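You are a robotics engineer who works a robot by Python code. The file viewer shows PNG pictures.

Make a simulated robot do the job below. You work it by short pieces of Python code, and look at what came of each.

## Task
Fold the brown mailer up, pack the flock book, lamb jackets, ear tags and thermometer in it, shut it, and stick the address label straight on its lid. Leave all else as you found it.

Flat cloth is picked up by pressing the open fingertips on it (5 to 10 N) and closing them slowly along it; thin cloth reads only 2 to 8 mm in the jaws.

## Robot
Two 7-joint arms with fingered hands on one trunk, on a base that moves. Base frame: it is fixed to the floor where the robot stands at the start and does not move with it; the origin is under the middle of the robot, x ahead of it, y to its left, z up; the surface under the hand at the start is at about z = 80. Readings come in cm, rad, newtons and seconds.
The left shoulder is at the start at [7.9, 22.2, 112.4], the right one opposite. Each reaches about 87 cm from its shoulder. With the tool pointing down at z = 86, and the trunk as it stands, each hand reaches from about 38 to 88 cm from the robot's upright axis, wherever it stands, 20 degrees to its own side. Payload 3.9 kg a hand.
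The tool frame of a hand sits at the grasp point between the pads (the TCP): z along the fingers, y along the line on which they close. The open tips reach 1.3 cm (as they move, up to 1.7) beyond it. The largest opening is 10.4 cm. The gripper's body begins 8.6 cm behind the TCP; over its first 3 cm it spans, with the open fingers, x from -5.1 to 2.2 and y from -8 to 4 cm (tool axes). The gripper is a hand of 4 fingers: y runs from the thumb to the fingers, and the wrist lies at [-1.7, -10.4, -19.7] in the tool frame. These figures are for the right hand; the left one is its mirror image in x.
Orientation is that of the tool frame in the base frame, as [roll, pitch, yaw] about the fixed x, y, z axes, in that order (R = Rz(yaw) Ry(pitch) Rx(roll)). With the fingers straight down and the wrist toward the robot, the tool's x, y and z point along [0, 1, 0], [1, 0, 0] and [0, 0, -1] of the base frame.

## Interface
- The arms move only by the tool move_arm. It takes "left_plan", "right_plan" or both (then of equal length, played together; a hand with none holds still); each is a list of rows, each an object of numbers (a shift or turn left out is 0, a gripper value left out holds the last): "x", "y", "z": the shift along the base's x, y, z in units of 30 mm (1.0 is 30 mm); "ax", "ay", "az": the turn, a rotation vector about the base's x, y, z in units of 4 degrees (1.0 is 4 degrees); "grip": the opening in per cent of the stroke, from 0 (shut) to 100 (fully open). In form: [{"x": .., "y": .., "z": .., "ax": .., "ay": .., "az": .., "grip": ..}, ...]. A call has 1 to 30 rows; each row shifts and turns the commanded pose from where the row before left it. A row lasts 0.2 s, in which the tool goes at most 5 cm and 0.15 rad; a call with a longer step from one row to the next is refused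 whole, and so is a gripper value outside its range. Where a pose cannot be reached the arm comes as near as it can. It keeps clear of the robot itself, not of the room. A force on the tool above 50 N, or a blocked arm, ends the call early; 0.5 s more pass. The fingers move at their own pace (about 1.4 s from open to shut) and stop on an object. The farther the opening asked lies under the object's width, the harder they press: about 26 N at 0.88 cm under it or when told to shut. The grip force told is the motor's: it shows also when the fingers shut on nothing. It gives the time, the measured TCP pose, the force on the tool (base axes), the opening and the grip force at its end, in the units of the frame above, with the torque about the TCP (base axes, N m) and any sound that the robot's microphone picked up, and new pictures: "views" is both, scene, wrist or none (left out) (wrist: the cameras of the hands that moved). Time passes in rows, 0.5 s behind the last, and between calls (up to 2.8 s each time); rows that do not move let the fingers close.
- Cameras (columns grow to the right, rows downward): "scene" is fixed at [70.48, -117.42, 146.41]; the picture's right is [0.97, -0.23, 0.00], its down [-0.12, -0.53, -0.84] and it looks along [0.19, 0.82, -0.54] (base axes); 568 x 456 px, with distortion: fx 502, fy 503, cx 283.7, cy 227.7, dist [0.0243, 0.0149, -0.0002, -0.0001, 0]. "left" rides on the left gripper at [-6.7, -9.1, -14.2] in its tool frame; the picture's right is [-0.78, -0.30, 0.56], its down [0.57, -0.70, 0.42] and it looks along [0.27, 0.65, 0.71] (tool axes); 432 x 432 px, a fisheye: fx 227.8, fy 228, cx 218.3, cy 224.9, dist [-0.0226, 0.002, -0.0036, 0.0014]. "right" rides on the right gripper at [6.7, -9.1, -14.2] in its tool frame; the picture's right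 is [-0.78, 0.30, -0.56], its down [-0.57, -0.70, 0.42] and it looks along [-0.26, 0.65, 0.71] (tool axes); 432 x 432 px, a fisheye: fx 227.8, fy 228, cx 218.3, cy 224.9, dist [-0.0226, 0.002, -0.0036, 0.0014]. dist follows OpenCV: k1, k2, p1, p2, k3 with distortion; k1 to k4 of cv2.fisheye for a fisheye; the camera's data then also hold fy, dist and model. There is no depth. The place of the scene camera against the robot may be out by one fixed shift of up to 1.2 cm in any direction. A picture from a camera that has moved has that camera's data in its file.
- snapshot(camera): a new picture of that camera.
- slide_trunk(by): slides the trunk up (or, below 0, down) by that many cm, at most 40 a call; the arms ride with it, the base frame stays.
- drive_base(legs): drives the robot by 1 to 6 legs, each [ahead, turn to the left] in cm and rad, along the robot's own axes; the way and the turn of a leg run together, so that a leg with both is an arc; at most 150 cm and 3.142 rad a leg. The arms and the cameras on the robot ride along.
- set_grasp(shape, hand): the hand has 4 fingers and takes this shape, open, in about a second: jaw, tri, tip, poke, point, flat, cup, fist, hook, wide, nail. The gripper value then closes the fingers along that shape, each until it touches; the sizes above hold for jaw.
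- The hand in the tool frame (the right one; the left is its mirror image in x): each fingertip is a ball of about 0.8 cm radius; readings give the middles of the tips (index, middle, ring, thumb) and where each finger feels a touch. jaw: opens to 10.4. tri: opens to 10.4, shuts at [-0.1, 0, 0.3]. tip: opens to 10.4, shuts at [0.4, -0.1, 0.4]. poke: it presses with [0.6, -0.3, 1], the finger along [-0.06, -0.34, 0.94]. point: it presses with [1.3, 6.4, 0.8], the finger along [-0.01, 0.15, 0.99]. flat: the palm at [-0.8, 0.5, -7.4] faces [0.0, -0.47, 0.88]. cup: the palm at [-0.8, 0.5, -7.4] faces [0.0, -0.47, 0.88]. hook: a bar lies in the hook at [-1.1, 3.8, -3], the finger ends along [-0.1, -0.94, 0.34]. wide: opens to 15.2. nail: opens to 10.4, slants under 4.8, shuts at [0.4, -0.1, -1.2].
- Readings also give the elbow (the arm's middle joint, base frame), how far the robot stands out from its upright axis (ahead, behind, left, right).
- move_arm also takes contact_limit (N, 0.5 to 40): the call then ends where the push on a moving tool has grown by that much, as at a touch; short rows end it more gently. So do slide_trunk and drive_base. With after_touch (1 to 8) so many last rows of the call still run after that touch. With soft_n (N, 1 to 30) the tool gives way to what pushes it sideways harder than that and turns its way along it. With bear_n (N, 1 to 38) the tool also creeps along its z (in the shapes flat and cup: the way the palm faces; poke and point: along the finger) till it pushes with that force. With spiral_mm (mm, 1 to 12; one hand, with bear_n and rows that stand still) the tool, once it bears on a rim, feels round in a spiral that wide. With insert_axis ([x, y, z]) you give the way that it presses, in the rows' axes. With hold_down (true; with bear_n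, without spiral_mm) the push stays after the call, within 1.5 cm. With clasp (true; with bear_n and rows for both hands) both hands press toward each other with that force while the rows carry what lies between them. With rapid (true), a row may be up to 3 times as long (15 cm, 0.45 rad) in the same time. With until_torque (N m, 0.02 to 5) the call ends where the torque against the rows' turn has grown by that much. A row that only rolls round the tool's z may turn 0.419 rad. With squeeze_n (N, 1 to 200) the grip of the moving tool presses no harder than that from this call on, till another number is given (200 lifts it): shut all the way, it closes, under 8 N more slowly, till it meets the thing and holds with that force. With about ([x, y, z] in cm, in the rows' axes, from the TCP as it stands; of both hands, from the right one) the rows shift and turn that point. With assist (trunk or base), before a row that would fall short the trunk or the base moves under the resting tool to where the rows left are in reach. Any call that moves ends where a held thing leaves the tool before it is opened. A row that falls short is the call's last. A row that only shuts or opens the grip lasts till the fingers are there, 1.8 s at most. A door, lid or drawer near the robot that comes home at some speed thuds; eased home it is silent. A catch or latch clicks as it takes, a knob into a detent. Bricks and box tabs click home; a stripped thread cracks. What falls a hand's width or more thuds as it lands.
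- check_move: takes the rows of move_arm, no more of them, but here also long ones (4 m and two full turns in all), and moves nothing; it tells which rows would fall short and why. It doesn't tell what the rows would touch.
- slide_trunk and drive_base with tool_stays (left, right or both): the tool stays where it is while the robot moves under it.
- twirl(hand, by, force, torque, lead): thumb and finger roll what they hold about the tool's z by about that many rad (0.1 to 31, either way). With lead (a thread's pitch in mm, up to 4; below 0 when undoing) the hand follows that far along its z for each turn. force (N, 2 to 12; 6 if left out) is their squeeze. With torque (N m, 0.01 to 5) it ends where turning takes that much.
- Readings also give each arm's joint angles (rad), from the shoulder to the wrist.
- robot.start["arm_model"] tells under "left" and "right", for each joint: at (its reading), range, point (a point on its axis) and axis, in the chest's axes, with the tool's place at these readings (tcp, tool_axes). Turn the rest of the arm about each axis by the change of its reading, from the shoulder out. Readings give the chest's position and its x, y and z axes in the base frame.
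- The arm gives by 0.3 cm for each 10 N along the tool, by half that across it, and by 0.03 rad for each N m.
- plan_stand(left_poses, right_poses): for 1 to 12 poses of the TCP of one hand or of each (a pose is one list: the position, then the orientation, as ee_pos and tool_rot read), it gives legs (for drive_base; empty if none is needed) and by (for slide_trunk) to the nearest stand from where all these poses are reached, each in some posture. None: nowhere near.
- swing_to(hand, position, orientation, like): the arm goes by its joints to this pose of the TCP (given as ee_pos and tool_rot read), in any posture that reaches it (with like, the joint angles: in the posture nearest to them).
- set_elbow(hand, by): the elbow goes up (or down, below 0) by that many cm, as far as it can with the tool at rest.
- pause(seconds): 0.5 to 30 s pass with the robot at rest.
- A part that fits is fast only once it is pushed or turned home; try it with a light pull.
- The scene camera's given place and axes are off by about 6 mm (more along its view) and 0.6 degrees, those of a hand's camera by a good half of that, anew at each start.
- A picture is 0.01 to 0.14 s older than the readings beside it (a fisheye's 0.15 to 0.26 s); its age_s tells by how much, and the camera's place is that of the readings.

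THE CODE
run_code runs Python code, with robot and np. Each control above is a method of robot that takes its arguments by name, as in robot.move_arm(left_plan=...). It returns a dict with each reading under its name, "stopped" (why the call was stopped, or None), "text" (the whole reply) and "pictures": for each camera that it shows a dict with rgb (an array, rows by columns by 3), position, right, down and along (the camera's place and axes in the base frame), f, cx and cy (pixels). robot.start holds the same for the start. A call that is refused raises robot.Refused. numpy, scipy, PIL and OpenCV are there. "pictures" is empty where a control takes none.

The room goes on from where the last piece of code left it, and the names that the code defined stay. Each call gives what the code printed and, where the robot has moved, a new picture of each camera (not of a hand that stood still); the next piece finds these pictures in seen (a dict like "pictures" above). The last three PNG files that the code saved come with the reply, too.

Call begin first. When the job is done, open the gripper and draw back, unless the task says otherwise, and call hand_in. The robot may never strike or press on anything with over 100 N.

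Request:
begin()

```text
The code runs in /workdir/runs/start0.
time: 0.0
left_ee_pos: [53.04, 26.7, 101.38]
left_tool_rot: [-3.141, 0.0, 1.572]
left_contact_force: [0.2, -0.1, 0.0]
left_wrist_torque: [0.01, -0.01, 0.0]
left_opening: 10.34
left_gripper_force: 0.1
left_shape: jaw
left_fingertips: [[-1.16, 5.88, 0.29], [1.12, 6.02, 0.4], [3.48, 6.03, 0.02], [0.0, -6.06, 0.18]]
left_joint angles: [0.476, 1.356, -0.22, 2.309, 1.094, -1.463, 0.908]
left_elbow: [17.24, 49.37, 108.53]
right_ee_pos: [57.49, -16.88, 100.58]
right_tool_rot: [-3.141, 0.001, 1.572]
right_contact_force: [-0.8, -0.1, -1.1]
right_wrist_torque: [-0.01, -0.01, -0.01]
right_opening: 10.36
right_gripper_force: 0.0
right_shape: jaw
right_fingertips: [[1.21, 5.92, 0.3], [-1.11, 6.0, 0.34], [-3.49, 5.9, 0.0], [0.08, -5.9, 0.08]]
right_joint angles: [0.96, 1.133, -0.543, 1.847, -2.082, 1.504, -2.391]
right_elbow: [27.28, -44.54, 109.83]
trunk travel left (down, up): [-57.5, 36.5]
robot x, y, heading: [0.11, -0.19, -0.002]
stands out: [65.3, 23.5, 56.9, 52.2]
chest position: [0.08, -0.02, 112.15]
chest axes: [[1.0, 0.0, -0.0002], [0.0, 1.0, 0.0], [0.0002, 0.0, 1.0]]
at 0 s; pictures: scene, right, left
```

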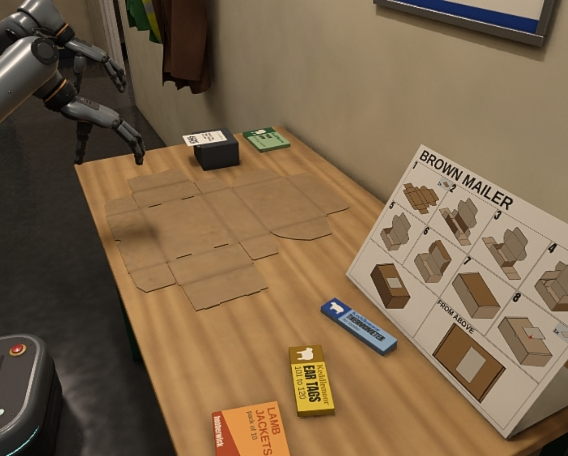

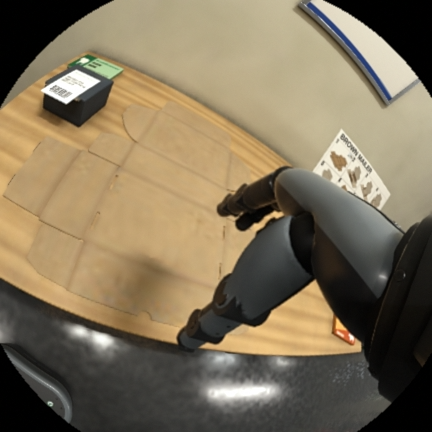

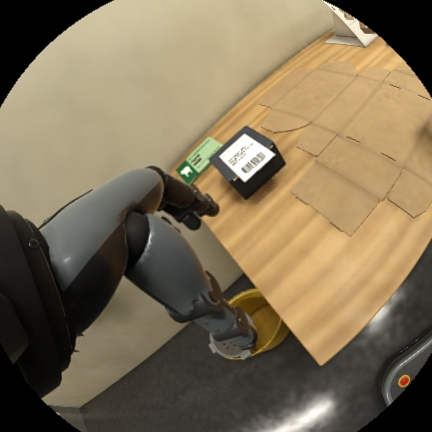

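```python
from PIL import Image
import cv2, os, json
print(os.getcwd())
print(robot.start.keys())
P=robot.start['pictures']
for k,v in P.items():
    print(k,{a:(b if a!='rgb' else b.shape) for a,b in v.items()})
im=Image.fromarray(P['scene']['rgb'])
im.resize((568*2,456*2),Image.LANCZOS).save('s.png')
im.crop((335,135,568,445)).resize((233*5,310*5),Image.LANCZOS).save('board.png')
im.crop((90,115,370,325)).resize((280*5,210*5),Image.LANCZOS).save('blank.png')
print(robot.start['arm_model'])
```

```text
/workdir/runs/start0
dict_keys(['stopped', 'text', 'time', 'left_ee_pos', 'left_tool_rot', 'left_contact_force', 'left_wrist_torque', 'left_opening', 'left_gripper_force', 'left_shape', 'left_fingertips', 'left_joint angles', 'left_elbow', 'right_ee_pos', 'right_tool_rot', 'right_contact_force', 'right_wrist_torque', 'right_opening', 'right_gripper_force', 'right_shape', 'right_fingertips', 'right_joint angles', 'right_elbow', 'trunk travel left (down, up)', 'robot x, y, heading', 'stands out', 'chest position', 'chest axes', 'pictures', 'arm_model'])
scene {'position': array([  70.48, -117.42,  146.41]), 'right': array([ 0.9739, -0.227 ,  0.    ]), 'down': array([-0.1233, -0.5292, -0.8395]), 'along': array([ 0.1905,  0.8176, -0.5434]), 'f': 502.0, 'cx': 283.7, 'cy': 227.7, 'fy': 503.0, 'dist': array([ 0.0243,  0.0149, -0.0002, -0.0001,  0.    ]), 'model': 'radial', 'age_s': 0.02, 'rgb': (456, 568, 3)}
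right {'position': array([ 48.66, -10.22, 114.95]), 'right': array([ 0.2968, -0.7752,  0.5577]), 'down': array([-0.7019, -0.5731, -0.4229]), 'along': array([ 0.6475, -0.266 , -0.7142]), 'f': 227.8, 'cx': 218.3, 'cy': 224.9, 'fy': 228.0, 'dist': array([-0.0226,  0.002 , -0.0036,  0.0014]), 'model': 'fisheye', 'age_s': 0.195, 'rgb': (432, 432, 3)}
left {'position': array([ 43.94,  19.92, 115.79]), 'right': array([-0.2971, -0.7752, -0.5574]), 'down': array([-0.7008,  0.5736, -0.4243]), 'along': array([ 0.6486,  0.2645, -0.7136]), 'f': 227.8, 'cx': 218.3, 'cy': 224.9, 'fy': 228.0, 'dist': array([-0.0226,  0.002 , -0.0036,  0.0014]), 'model': 'fisheye', 'age_s': 0.217, 'rgb': (432, 432, 3)}
{'left': {'at': [0.47717, 1.35577, -0.22009, 2.3089, 1.09467, -1.46311, 0.9067], 'range': [[-1.15192, 2.96706], [-0.40143, 2.56563], [-2.56563, 2.56563], [0.03491, 2.51327], [-2.86234, 2.86234], [-2.00713, 2.00713], [-3.00197, 3.00197]], 'point': [[6.98, 15.35, 0.01], [7.92, 22.23, 0.23], [9.89, 30.57, -1.17], [17.31, 49.46, -3.72], [25.76, 42.66, -0.52], [42.46, 28.29, 8.94], [45.77, 28.3, 4.55]], 'axis': [[0.0001, -0.9553, -0.2955], [0.8882, -0.1358, 0.439], [-0.2262, -0.9607, 0.1607], [0.1964, -0.2066, -0.9585], [-0.5536, 0.7835, -0.2823], [-0.6293, -0.6155, -0.4744], [-0.6018, -0.0002, 0.7986]], 'slides': [False, False, False, False, False, False, False], 'tcp': [52.9, 26.62, -10.71], 'tool_axes': [[0.0007, 1.0, 0.0008], [1.0, -0.0007, 0.0], [0.0, 0.0008, -1.0]]}, 'right': {'at': [0.96045, 1.1322, -0.54297, 1.84726, -2.082, 1.5036, -2.39093], 'range': [[-1.15192, 2.96706], [-0.40143, 2.56563], [-2.56563, 2.56563], [0.03491, 2.51327], [-2.86234, 2.86234], [-2.00713, 2.00713], [-3.00197, 3.00197]], 'point': [[6.98, -15.36, 0.01], [8.66, -22.05, 0.85], [13.45, -29.17, -0.46], [27.01, -44.36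, -2.43], [36.04, -38.9, 1.64], [47.11, -18.62, 8.06], [50.42, -18.61, 3.66]], 'axis': [[-0.0001, -0.9553, 0.2955], [-0.573, -0.2421, -0.783], [0.5517, -0.8204, -0.1501], [-0.2228, -0.3184, 0.9214], [0.6227, 0.6808, 0.3857], [-0.5452, 0.7311, -0.4102], [0.6018, 0.0007, -0.7987]], 'slides': [False, False, False, False, False, False, False], 'tcp': [57.55, -16.92, -11.6], 'tool_axes': [[-0.0006, 1.0, 0.0004], [1.0, 0.0006, -0.0001], [-0.0001, 0.0004, -1.0]]}}
at 0 s; pictures: s.png, board.png, blank.png
```

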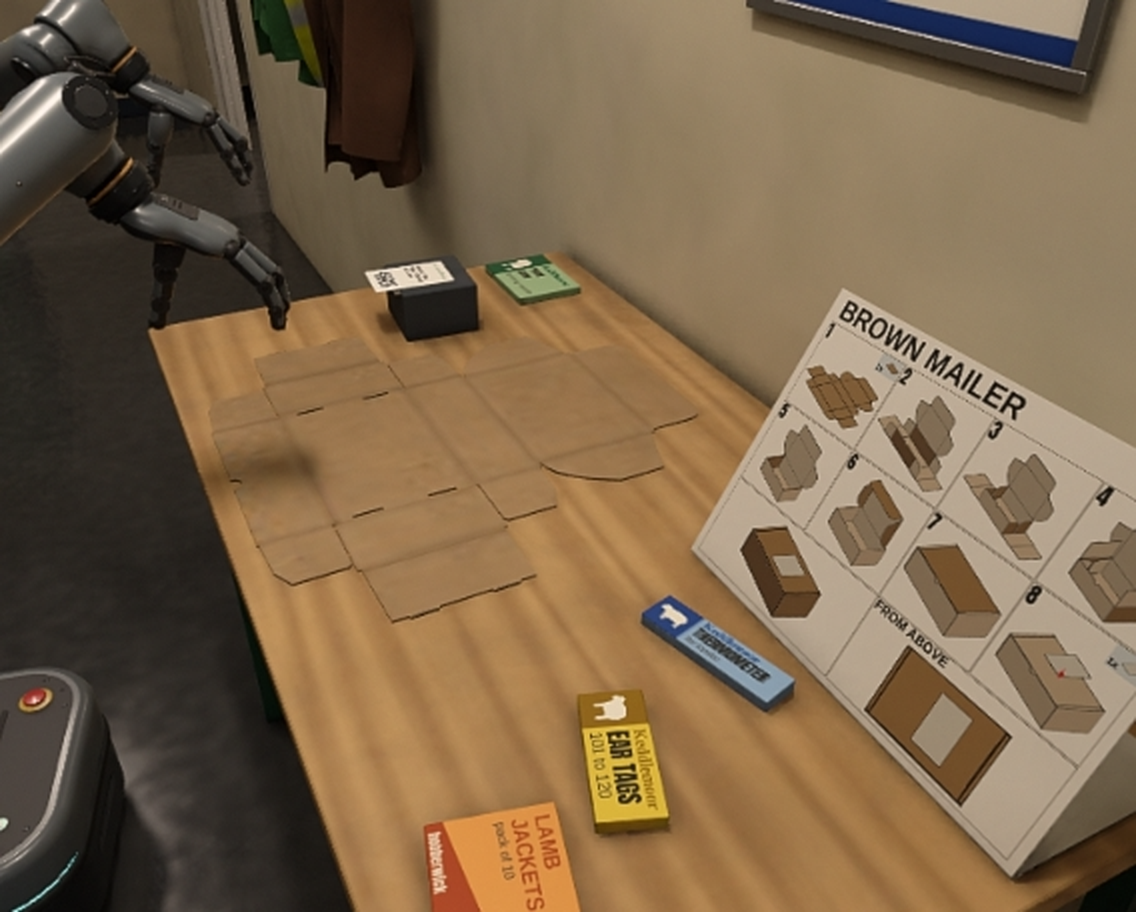

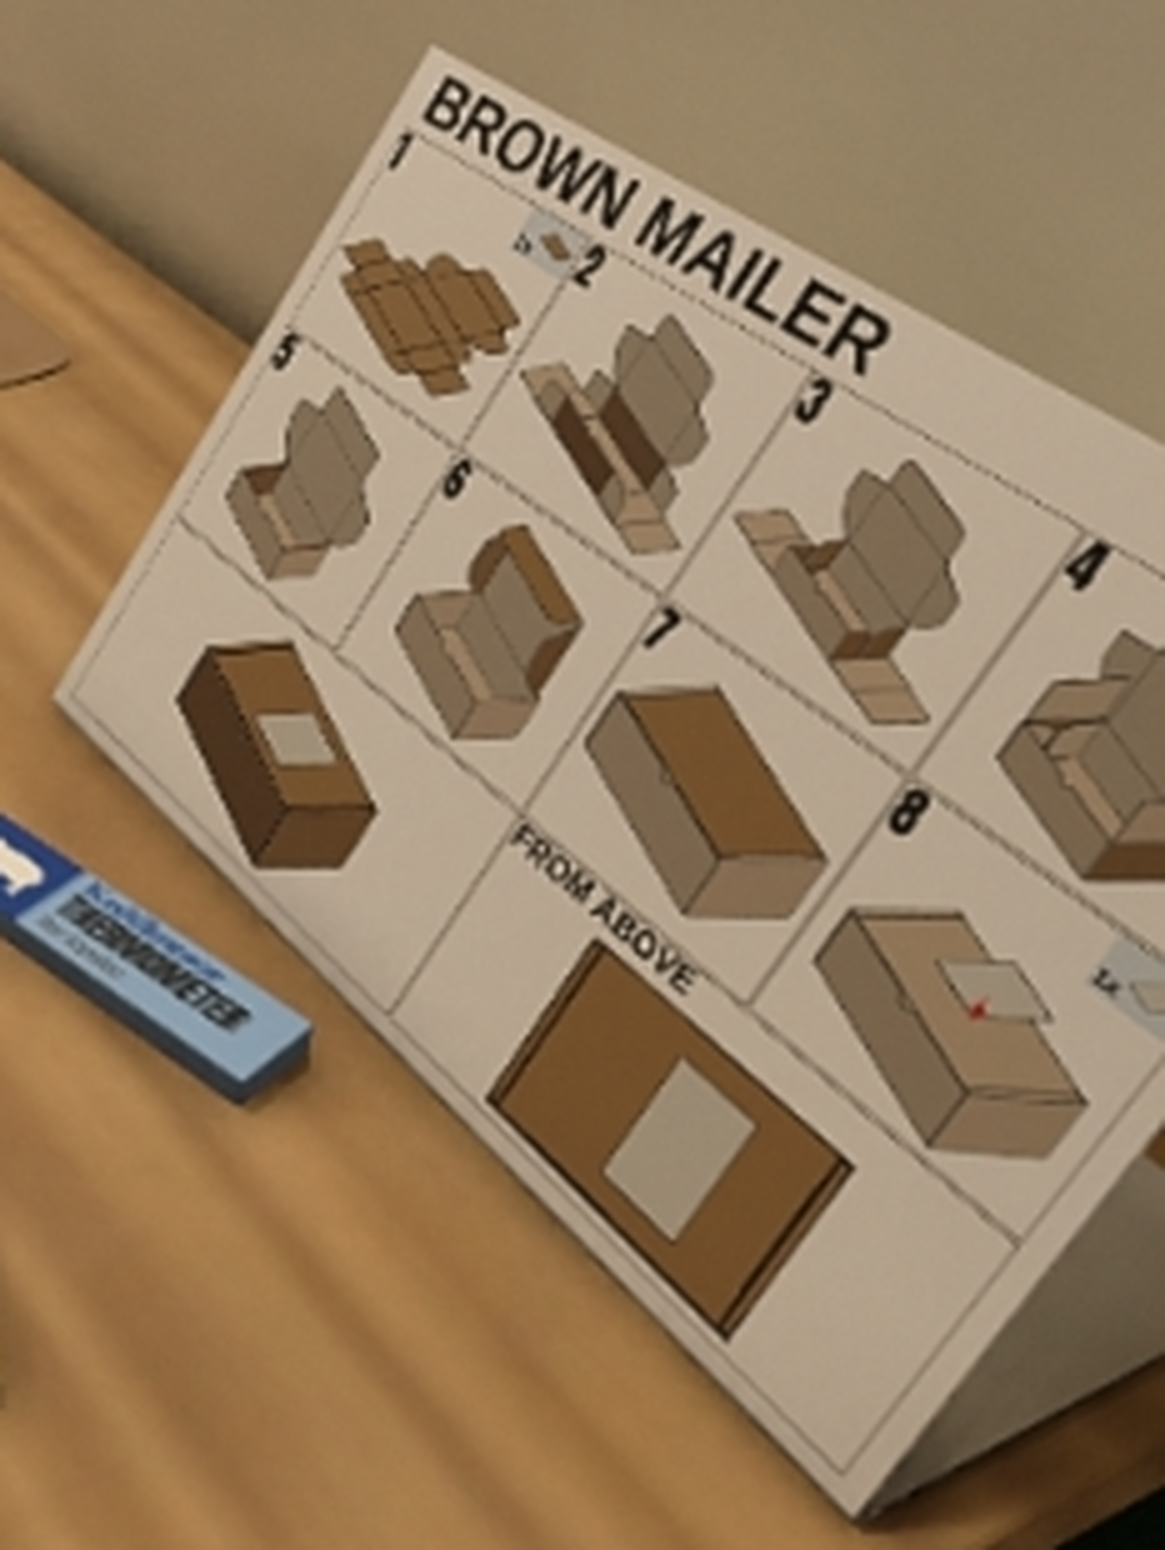

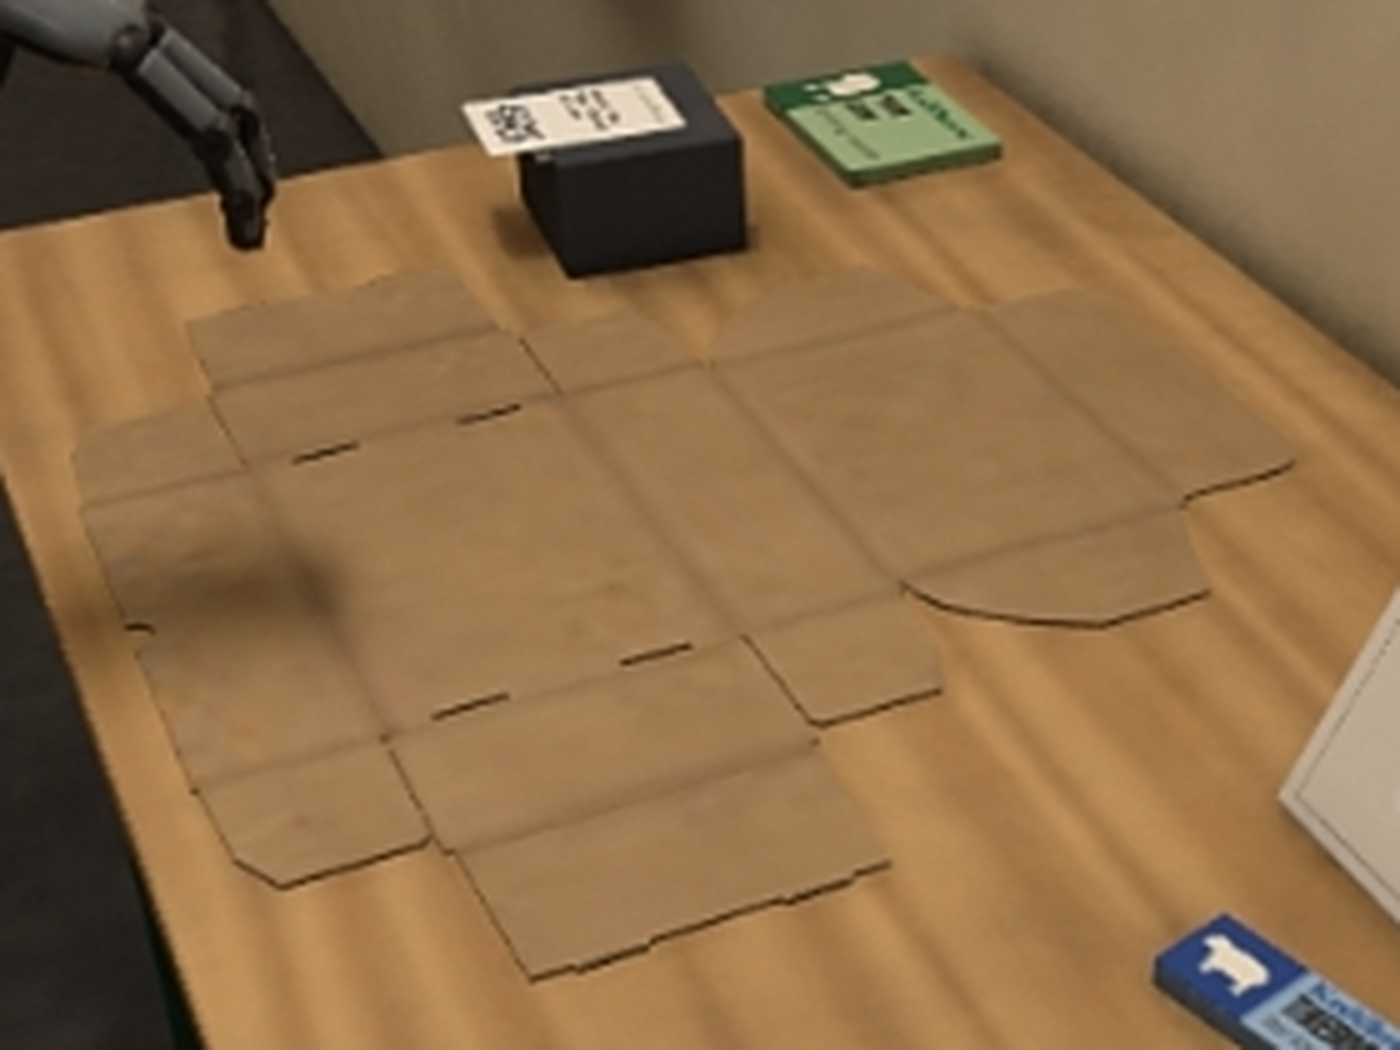

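```python
lib = r'''
import numpy as np, cv2
from PIL import Image, ImageDraw
from scipy.spatial.transform import Rotation as Ro
def camR(c): return np.array([c['right'],c['down'],c['along']],float)
def proj(c,X):
    X=np.asarray(X,float); sh=X.shape[:-1]
    Y=(X.reshape(-1,3)-np.asarray(c['position']))@camR(c).T
    d=c['dist']
    if c['model']=='fisheye':
        r=np.hypot(Y[:,0],Y[:,1])+1e-12; th=np.arctan2(r,Y[:,2])
        td=th*(1+d[0]*th**2+d[1]*th**4+d[2]*th**6+d[3]*th**8)
        td=np.where(th>1.5,10,td)
        u=c['f']*td*Y[:,0]/r+c['cx']; v=c['fy']*td*Y[:,1]/r+c['cy']
    else:
        z=np.where(Y[:,2]>1e-3,Y[:,2],1e-3)
        x=Y[:,0]/z; y=Y[:,1]/z; r2=x*x+y*y
        k=1+d[0]*r2+d[1]*r2**2+d[4]*r2**3
        u=c['f']*(x*k+2*d[2]*x*y+d[3]*(r2+2*x*x))+c['cx']
        v=c['fy']*(y*k+d[2]*(r2+2*y*y)+2*d[3]*x*y)+c['cy']
    return np.stack([u,v],-1).reshape(sh+(2,))
def ray(c,uv):
    uv=np.asarray(uv,float).reshape(-1,1,2)
    K=np.array([[c['f'],0,c['cx']],[0,c['fy'],c['cy']],[0,0,1.]])
    if c['model']=='fisheye':
        p=cv2.fisheye.undistortPoints(uv,K,np.asarray(c['dist'],float))
    else: p=cv2.undistortPoints(uv,K,np.asarray(c['dist'],float))
    p=p.reshape(-1,2); d=np.c_[p,np.ones(len(p))]@camR(c)
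    return d/np.linalg.norm(d,axis=1,keepdims=True)
def hit(c,uv,z):
    d=ray(c,uv); o=np.asarray(c['position']); t=(z-o[2])/d[:,2]
    return o+d*t[:,None]
def tri(obs):
    A=np.zeros((3,3)); b=np.zeros(3)
    for c,uv in obs:
        d=ray(c,uv)[0]; M=np.eye(3)-np.outer(d,d); A+=M; b+=M@c['position']
    X=np.linalg.solve(A,b)
    return X,[np.round(proj(c,X)-np.array(uv),1) for c,uv in obs]
def topview(c,z,x0,x1,y0,y1,s=15,grid=5,name=None,gain=1.0):
    # picture: up = +x, right = -y
    xs=x1-(np.arange(int((x1-x0)*s))+.5)/s; ys=y1-(np.arange(int((y1-y0)*s))+.5)/s
    X=np.stack(list(np.meshgrid(xs,ys,indexing='ij'))+[np.full((len(xs),len(ys)),z)],-1)
    uv=proj(c,X).astype(np.float32)
    im=cv2.remap(c['rgb'],uv[...,0],uv[...,1],cv2.INTER_CUBIC)
    if gain!=1: im=np.clip(im*gain,0,255).astype(np.uint8)
    im=Image.fromarray(im); dr=ImageDraw.Draw(im)
    if grid:
        for x in np.arange(np.ceil(x0/grid)*grid,x1,grid):
            dr.text((2,(x1-x)*s-5),'%g'%x,fill=(255,255,0))
            for y in np.arange(np.ceil(y0/grid)*grid,y1,grid):
                u,v=(y1-y)*s,(x1-x)*s
                dr.line([u-3,v,u+3,v],fill=(0,255,255)); dr.line([u,v-3,u,v+3],fill=(0,255,255))
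        for y in np.arange(np.ceil(y0/grid)*grid,y1,grid):
            dr.text(((y1-y)*s-6,2),'%g'%y,fill=(255,255,0))
    if name: im.save(name)
    return im
def crop(c,box,k,name=None):
    im=Image.fromarray(c['rgb']).crop(box); im=im.resize((int(im.width*k),int(im.height*k)),Image.LANCZOS)
    if name: im.save(name)
    return im
'''
open('lib.py','w').write(lib); exec(lib)
S0=robot.start['pictures']
topview(S0['scene'],80,35,115,-80,45,s=11,name='t1.png')
topview(S0['right'],80,35,115,-50,45,s=12,name='t2.png')
topview(S0['left'],80,35,115,-50,45,s=12,name='t3.png')
```

```text
at 0 s; pictures: t1.png, t2.png, t3.png
```

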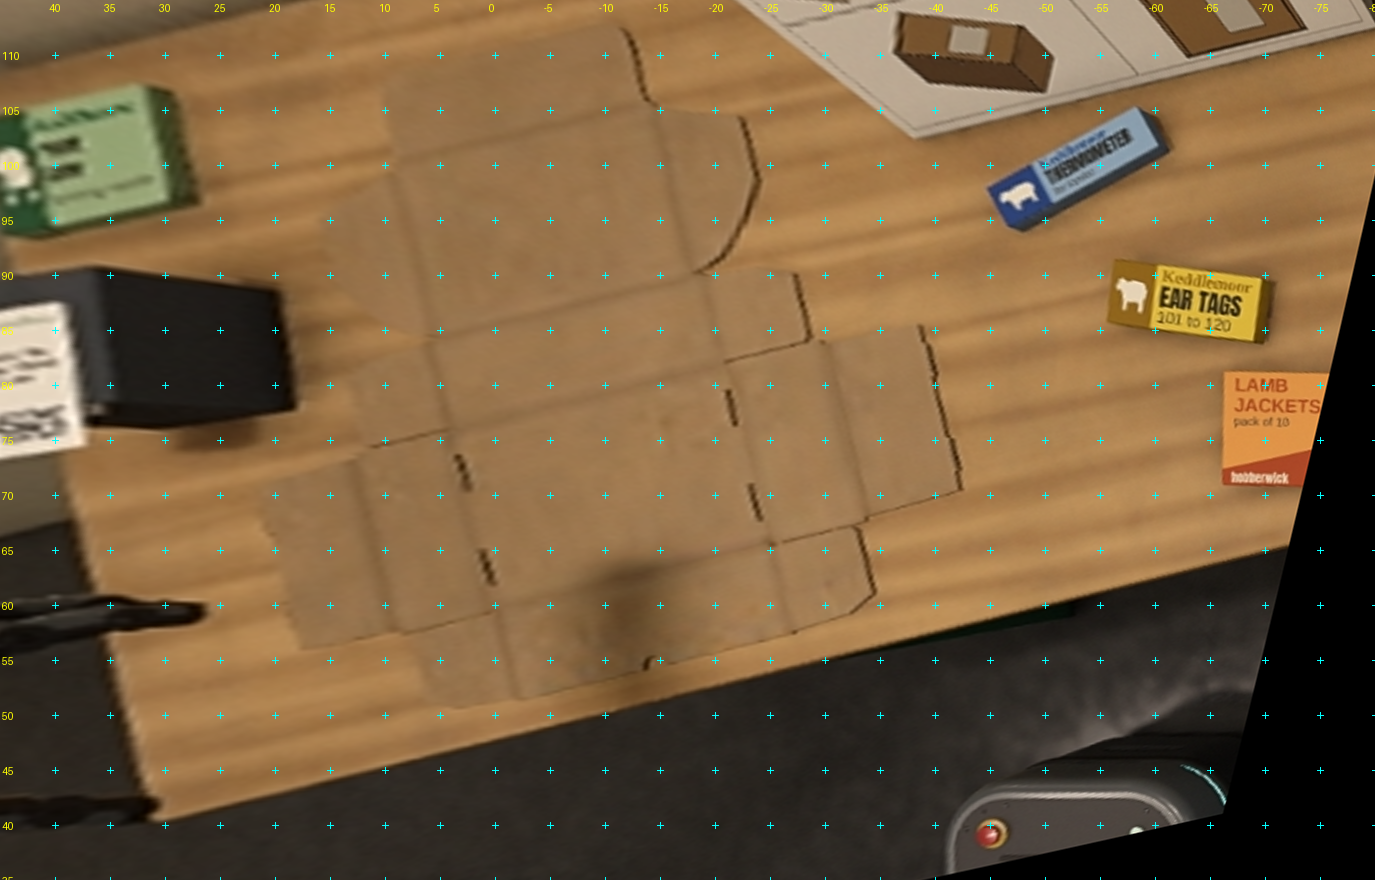

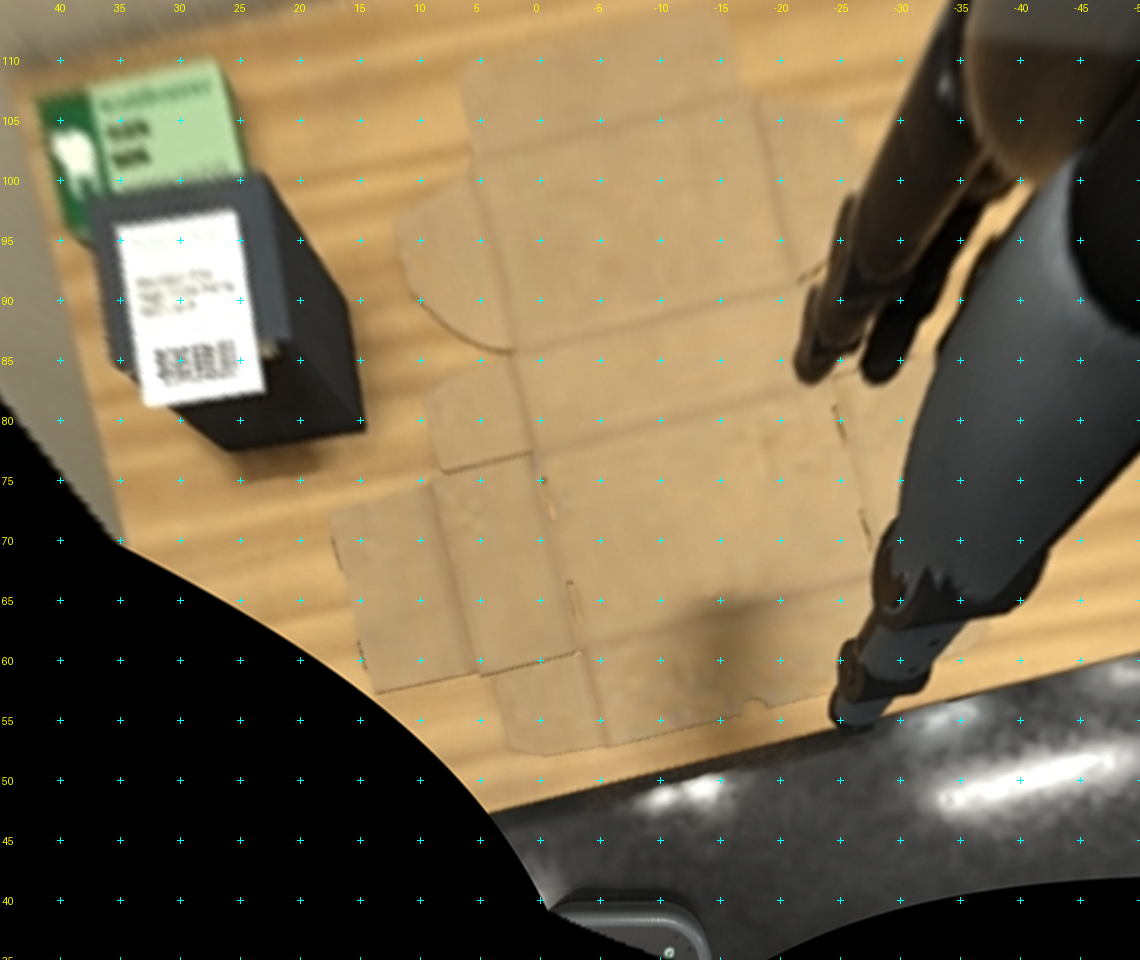

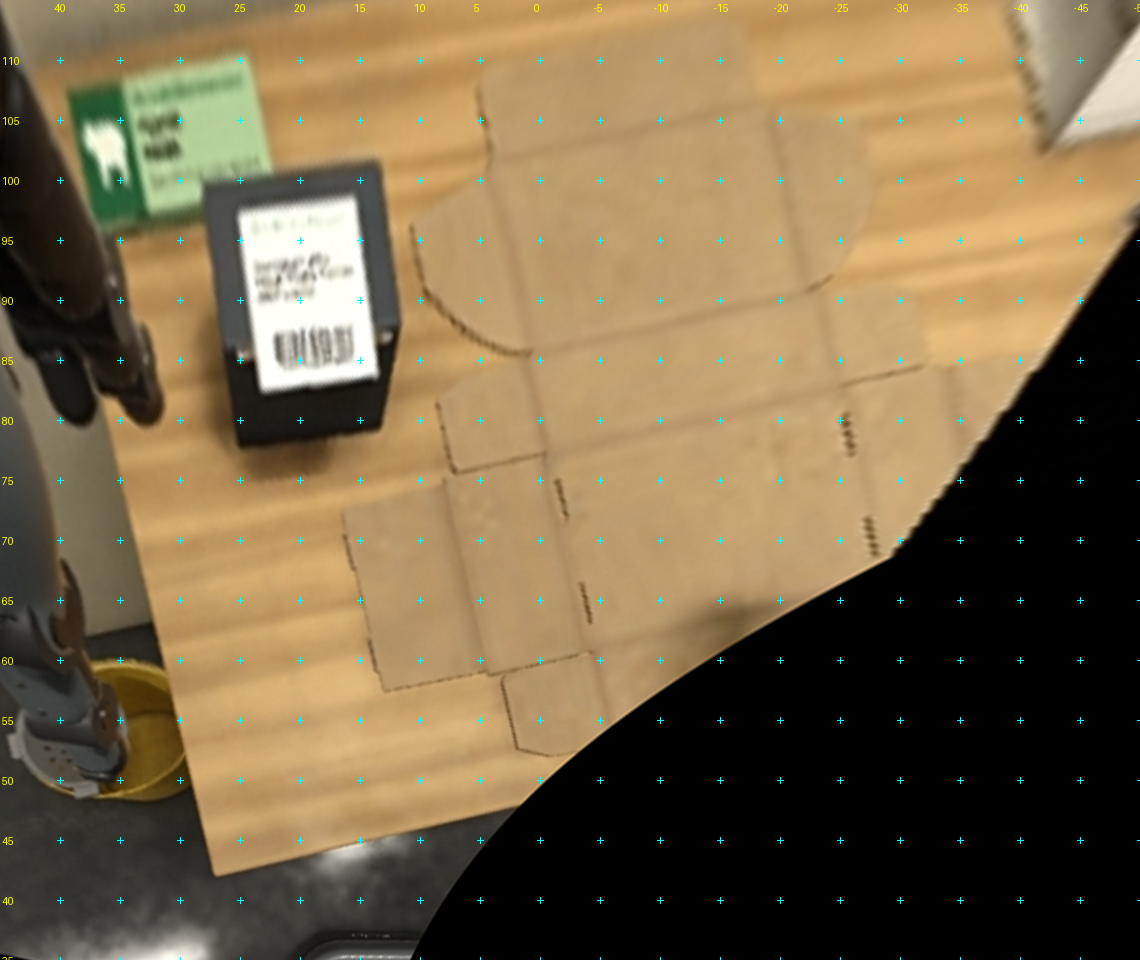

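```python
imgs=[robot.snapshot(camera='scene') for i in range(6)]
print(imgs[0].keys())
sc=np.mean([i['pictures']['scene']['rgb'].astype(float) for i in imgs],0).astype(np.uint8)
src=np.float32([[335+432/5,135+45/5],[335+55/5,135+700/5],[335+860/5,135+1522/5],[335+1165/5,135+1090/5]])
# use the frame lines
src=np.float32([[335+413/5,135+132/5],[335+72/5,135+695/5],[335+843/5,135+1474/5],[335+1165/5,135+1050/5]])
src=np.float32([[335+413/5,135+132/5],[335+180/5,135+518/5],[335+1017/5,135+1246/5],[335+1087/5,135+531/5]])
dst=np.float32([[50,100],[50,700],[1250,700],[950,100]])
H=cv2.getPerspectiveTransform(src,dst)
Image.fromarray(cv2.warpPerspective(sc,H,(1300,1100),flags=cv2.INTER_CUBIC)).save('board2.png')
print([m for m in dir(robot) if not m.startswith('_')])
```

```text
dict_keys(['stopped', 'text', 'taken', 'pictures'])
['Refused', 'start']
at 0 s; pictures: board2.png
```

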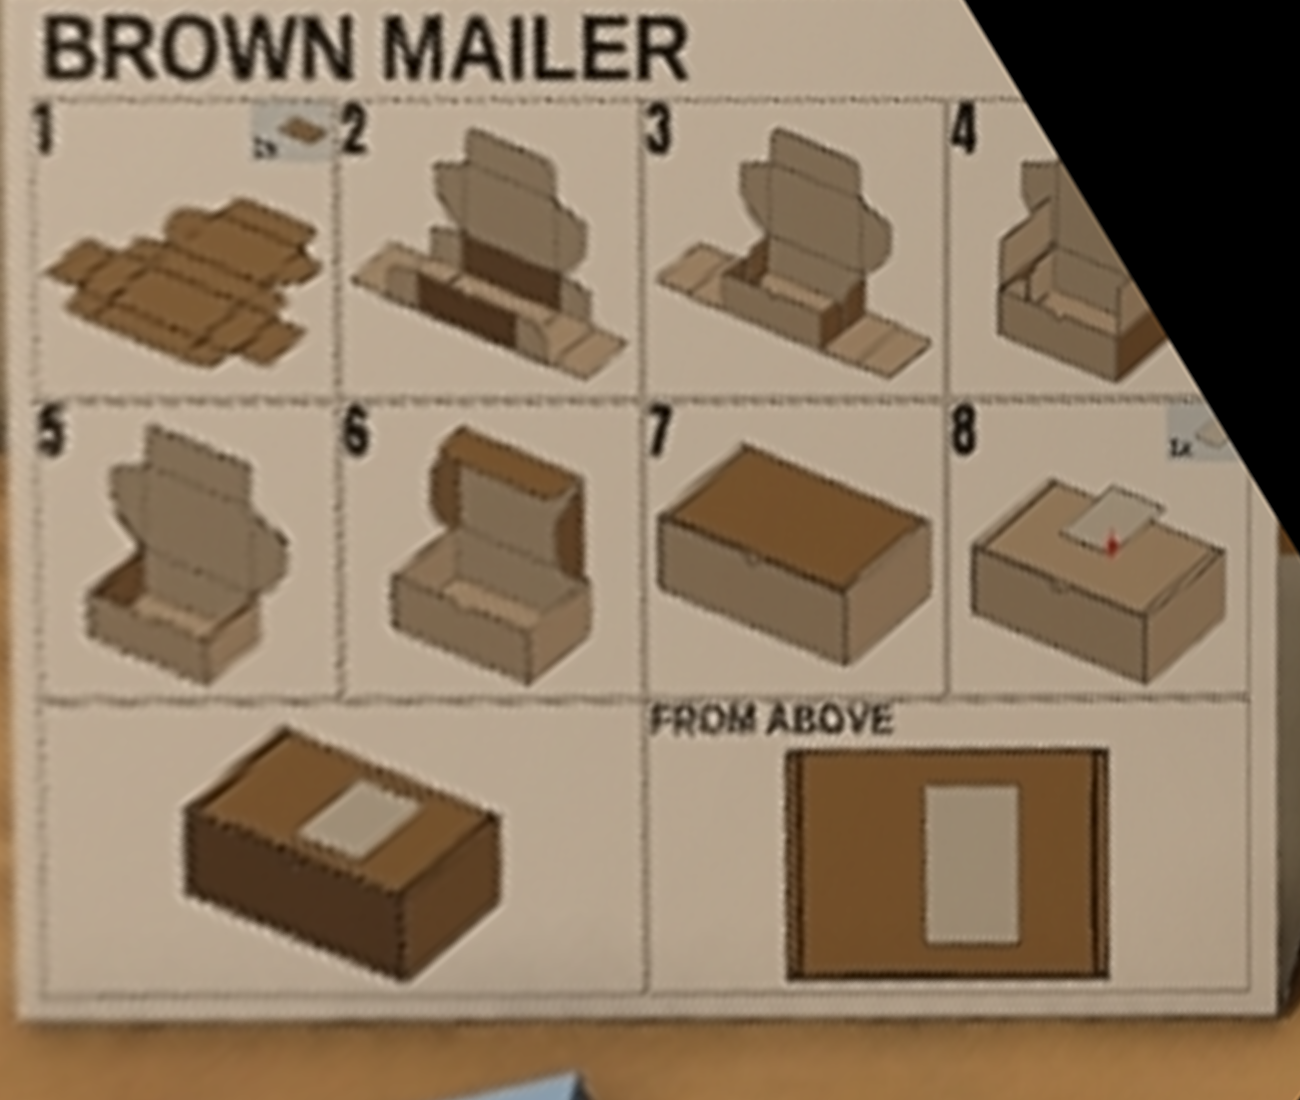

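```python
lib2 = r'''
np.set_printoptions(precision=2,suppress=True,linewidth=150)
last={}
def upd(r):
    global last
    last.update({k:v for k,v in r.items() if k not in('pictures',)})
    return r
def Rm(h): return Ro.from_euler('xyz',last[h+'_tool_rot']).as_matrix()
def Pm(h): return np.array(last[h+'_ee_pos'],float)
def extra(r):
    out=[]
    for l in r['text'].split('\n'):
        k=l.split(':')[0]
        if any(k.endswith(s) for s in('ee_pos','tool_rot','contact_force','wrist_torque','opening','gripper_force','shape','fingertips','joint angles','elbow')) or k in('time','trunk travel left (down, up)','robot x, y, heading','stands out','chest position','chest axes'): continue
        out.append(l)
    return ' | '.join(out)
'''
open('lib2.py','w').write(lib2); exec(lib2)
upd(robot.start)
r=upd(robot.drive_base(legs=[[0,-0.45]]))
print(r['text'])
```

```text
time: 1.9
left_ee_pos: [59.4, 0.92, 101.41]
left_tool_rot: [3.141, 0.001, 1.119]
left_contact_force: [-0.3, 0.9, -0.6]
left_wrist_torque: [-0.05, -0.02, -0.03]
left_opening: 10.34
left_gripper_force: 0.1
left_shape: jaw
left_fingertips: [[-1.16, 5.88, 0.29], [1.12, 6.02, 0.4], [3.48, 6.03, 0.02], [0.0, -6.06, 0.18]]
left_joint angles: [0.48, 1.354, -0.222, 2.307, 1.094, -1.464, 0.906]
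left_elbow: [37.43, 37.03, 108.47]
right_ee_pos: [44.5, -40.31, 100.51]
right_tool_rot: [3.141, -0.001, 1.12]
right_contact_force: [-0.2, -0.1, 1.0]
right_wrist_torque: [-0.01, 0.0, 0.0]
right_opening: 10.36
right_gripper_force: 0.0
right_shape: jaw
right_fingertips: [[1.21, 5.92, 0.3], [-1.11, 6.0, 0.34], [-3.56, 6.02, -0.01], [0.08, -5.9, 0.08]]
right_joint angles: [0.96, 1.133, -0.543, 1.847, -2.08, 1.503, -2.391]
right_elbow: [4.96, -51.77, 109.74]
trunk travel left (down, up): [-57.5, 36.5]
robot x, y, heading: [0.21, 0.35, -0.454]
stands out: [65.3, 24.1, 57.0, 52.1]
chest position: [0.11, 0.01, 112.15]
chest axes: [[0.8997, -0.4366, -0.0002], [0.4366, 0.8997, -0.0005], [0.0004, 0.0003, 1.0]]
at 2 s; pictures: scene, right, left
```

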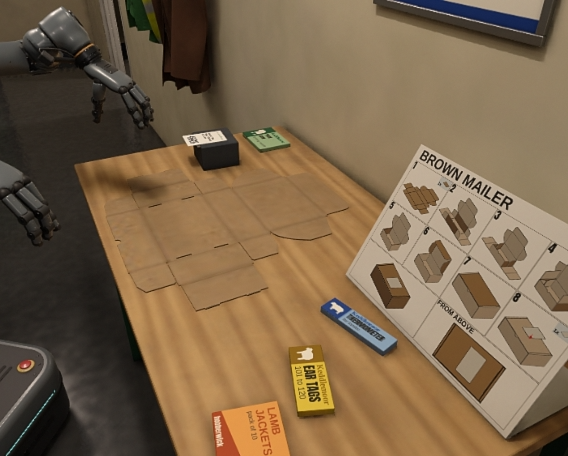

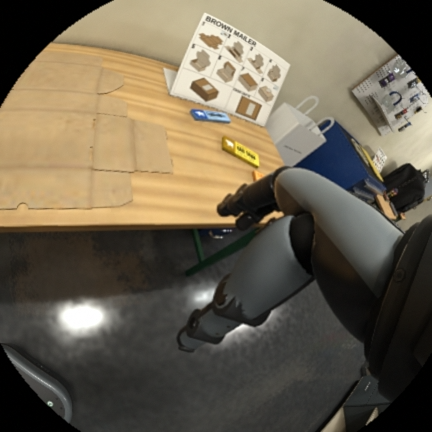

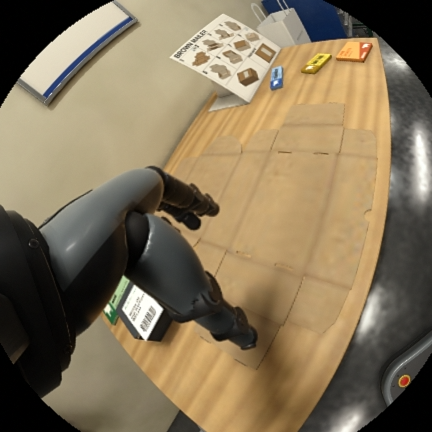

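```python
S1={k:dict(v) for k,v in seen.items()}
r=upd(robot.drive_base(legs=[[0,-0.62]]))
print(r['robot x, y, heading'],extra(r))
```

```text
[-0.03, -0.21, -1.075]
at 4 s; pictures: scene, right, left
```

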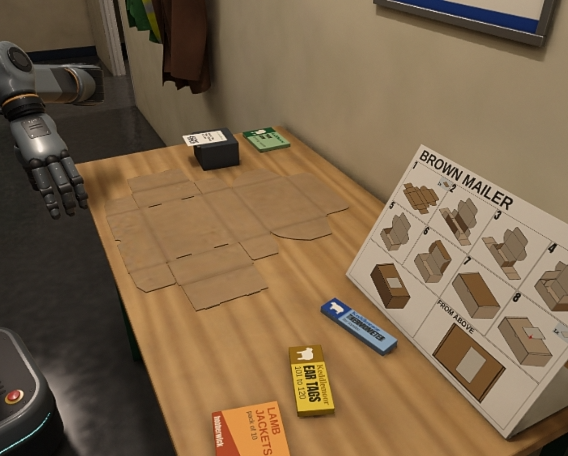

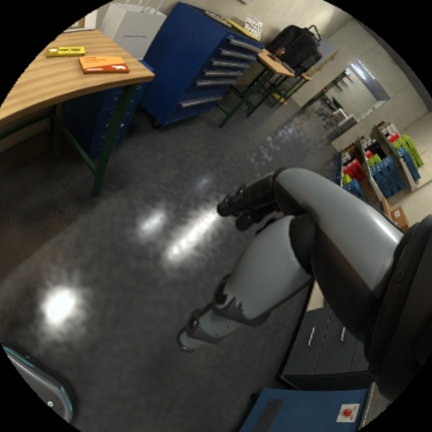

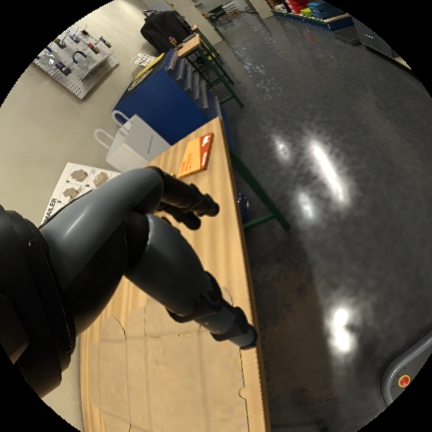

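```python
S2={k:dict(v) for k,v in seen.items()}
c=seen['right']
print(hit(c,[[250,398],[280,378],[97,196]],0))
r=upd(robot.drive_base(legs=[[31.5,0],[0,1.075+0.2356]]))
print(r['robot x, y, heading'],extra(r), r['stands out'])
```

```text
[[ -79.46 -100.31    0.  ]
 [ -90.75 -128.58    0.  ]
 [  74.62  -90.51    0.  ]]
[15.16, -27.88, 0.258]  [65.3, 24.4, 56.8, 52.2]
at 10 s; pictures: scene, right, left
```

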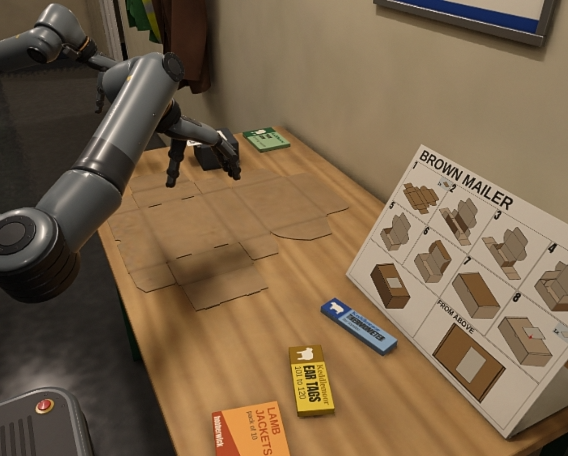

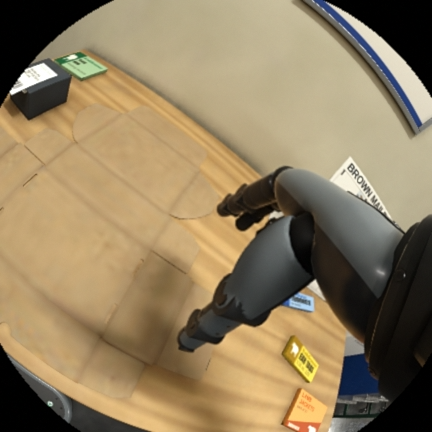

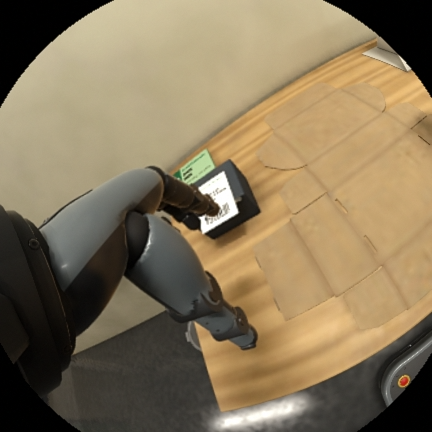

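```python
lib3 = r'''
TH=0.2356; T0=np.array([71.5,-14.5,0.]); TR=Ro.from_euler('z',TH).as_matrix()
def toT(p): return (np.asarray(p,float)-T0)@TR
def toB(p): return np.asarray(p,float)@TR.T+T0
def camT(c):
    c=dict(c); c['position']=toT(c['position'])
    for k in('right','down','along'): c[k]=np.asarray(c[k])@TR
    return c
def snap(name,n=1):
    cs=[robot.snapshot(camera=name)['pictures'][name] for i in range(n)]
    c=camT(cs[-1])
    if n>1: c['rgb']=np.mean([x['rgb'].astype(float) for x in cs],0).round().astype(np.uint8)
    return c
def P(h): return toT(Pm(h))
def R(h): return TR.T@Rm(h)
def F(h): return np.array(last[h+'_contact_force'])@TR
def tips(h): return P(h)+np.array(last[h+'_fingertips'])@R(h).T
RD=np.array([[0,1,0],[1,0,0],[0,0,-1.]]).T
def rot(ax,deg):
    if isinstance(ax,str): ax={'x':[1,0,0],'y':[0,1,0],'z':[0,0,1]}[ax]
    ax=np.asarray(ax,float); return Ro.from_rotvec(ax/np.linalg.norm(ax)*np.radians(deg)).as_matrix()
def ori(yaw=0,pitch=0,roll=0):
    # yaw about z; pitch>0 tilts the fingers forward; roll>0 tilts the fingers to the hand's left
    return rot('z',yaw)@rot('y',-pitch)@rot('x',roll)@RD
def ypr(Rr):
    e=Ro.from_matrix(Rr@RD.T).as_euler('ZYX',degrees=True); return np.array([e[0],-e[1],e[2]])
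def st(r=None,hs=('left','right')):
    if r is not None:
        e=extra(r)
        print('t',r.get('time'),'stopped:',r['stopped'],'|',e)
    for h in hs:
        print(' ',h,P(h),'ypr',ypr(R(h)).round(1),'F',F(h).round(1),'open',last[h+'_opening'],'gf',last[h+'_gripper_force'],last[h+'_shape'])
def seg_n(p0,R0,p1,R1,v,w):
    a=np.linalg.norm(Ro.from_matrix(R1@R0.T).as_rotvec())
    return max(1,int(np.ceil(max(np.linalg.norm(p1-p0)/v,a/w)-1e-6)))
def build(W,v=3.0,w=0.12,start=None):
    # W: {hand:[(p,R,grip) ...]} equal length lists; None keeps
    hs=list(W); cur={h:(start[h] if start and h in start else (P(h),R(h))) for h in hs}
    rows={h:[] for h in hs}; poses={h:[] for h in hs}
    for i in range(len(W[hs[0]])):
        tg={}
        for h in hs:
            wp=W[h][i]
            if wp is None: wp=(None,None,None)
            wp=tuple(wp)+(None,)*(3-len(wp))
            tg[h]=(cur[h][0] if wp[0] is None else np.array(wp[0],float),cur[h][1] if wp[1] is None else wp[1],wp[2])
        n=max(seg_n(*cur[h],tg[h][0],tg[h][1],v,w) for h in hs)
        for h in hs:
            d=TR@(tg[h][0]-cur[h][0])/n/3.0
            rv0=Ro.from_matrix(tg[h][1]@cur[h][1].T).as_rotvec()
            rv=TR@rv0/n/np.radians(4)
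            for k in range(n):
                row=dict(x=float(d[0]),y=float(d[1]),z=float(d[2]),ax=float(rv[0]),ay=float(rv[1]),az=float(rv[2]))
                if tg[h][2] is not None: row['grip']=float(tg[h][2])
                rows[h].append(row)
                poses[h].append((cur[h][0]+(tg[h][0]-cur[h][0])*(k+1)/n,Ro.from_rotvec(rv0*(k+1)/n).as_matrix()@cur[h][1]))
            cur[h]=tg[h][:2]
    return rows,poses
LOG=[]
def go(left=None,right=None,v=3.0,w=0.12,quiet=False,start=None,**kw):
    W={}
    if left is not None: W['left']=left
    if right is not None: W['right']=right
    rows,poses=build(W,v,w,start)
    n=len(next(iter(rows.values())))
    for i in range(0,n,30):
        r=upd(robot.move_arm(**{h+'_plan':rows[h][i:i+30] for h in rows},**kw))
        LOG.append(r['text'])
        if r['stopped'] or 'short' in extra(r): break
        if i+30<n and not quiet and extra(r): print(extra(r))
    if not quiet: st(r,tuple(W))
    return r
def g1(h,wps,**kw): return go(**{h:wps},**kw)
def chk(left=None,right=None,v=4.5,w=0.14):
    W={}
    if left is not None: W['left']=left
    if right is not None: W['right']=right
    rows,poses=build(W,1000,3.1)
    r=robot.check_move(**{h+'_plan':rows[h] for h in rows})
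    return r['text']
def shape(h,s):
    r=upd(robot.set_grasp(shape=s,hand=h)); return r
def grip(h,g,**kw):
    r=upd(robot.move_arm(**{h+'_plan':[{'grip':float(g)}]},**kw)); return r
def poseB(p,Rr): return [float(x) for x in toB(p)],[float(x) for x in Ro.from_matrix(TR@Rr).as_euler('xyz')]
'''
open('lib3.py','w').write(lib3); exec(lib3)
st()
cR=snap('right',4); cL=snap('left',4)
topview(cR,80.2,-25,50,-70,45,s=12,name='t2.png')
topview(cL,80.2,-25,50,-50,50,s=12,name='t3.png')
```

```text
left [ -5.5   27.83 101.64] ypr [ 1.2 -0.   0.1] F [-0.   0.7  0.6] open 10.34 gf 0.0 jaw
  right [  0.23 -15.54 100.49] ypr [ 1.4 -0.  -0. ] F [ 0.2  0.1 -0.4] open 10.36 gf 0.1 jaw
at 10 s; pictures: t2.png, t3.png
```

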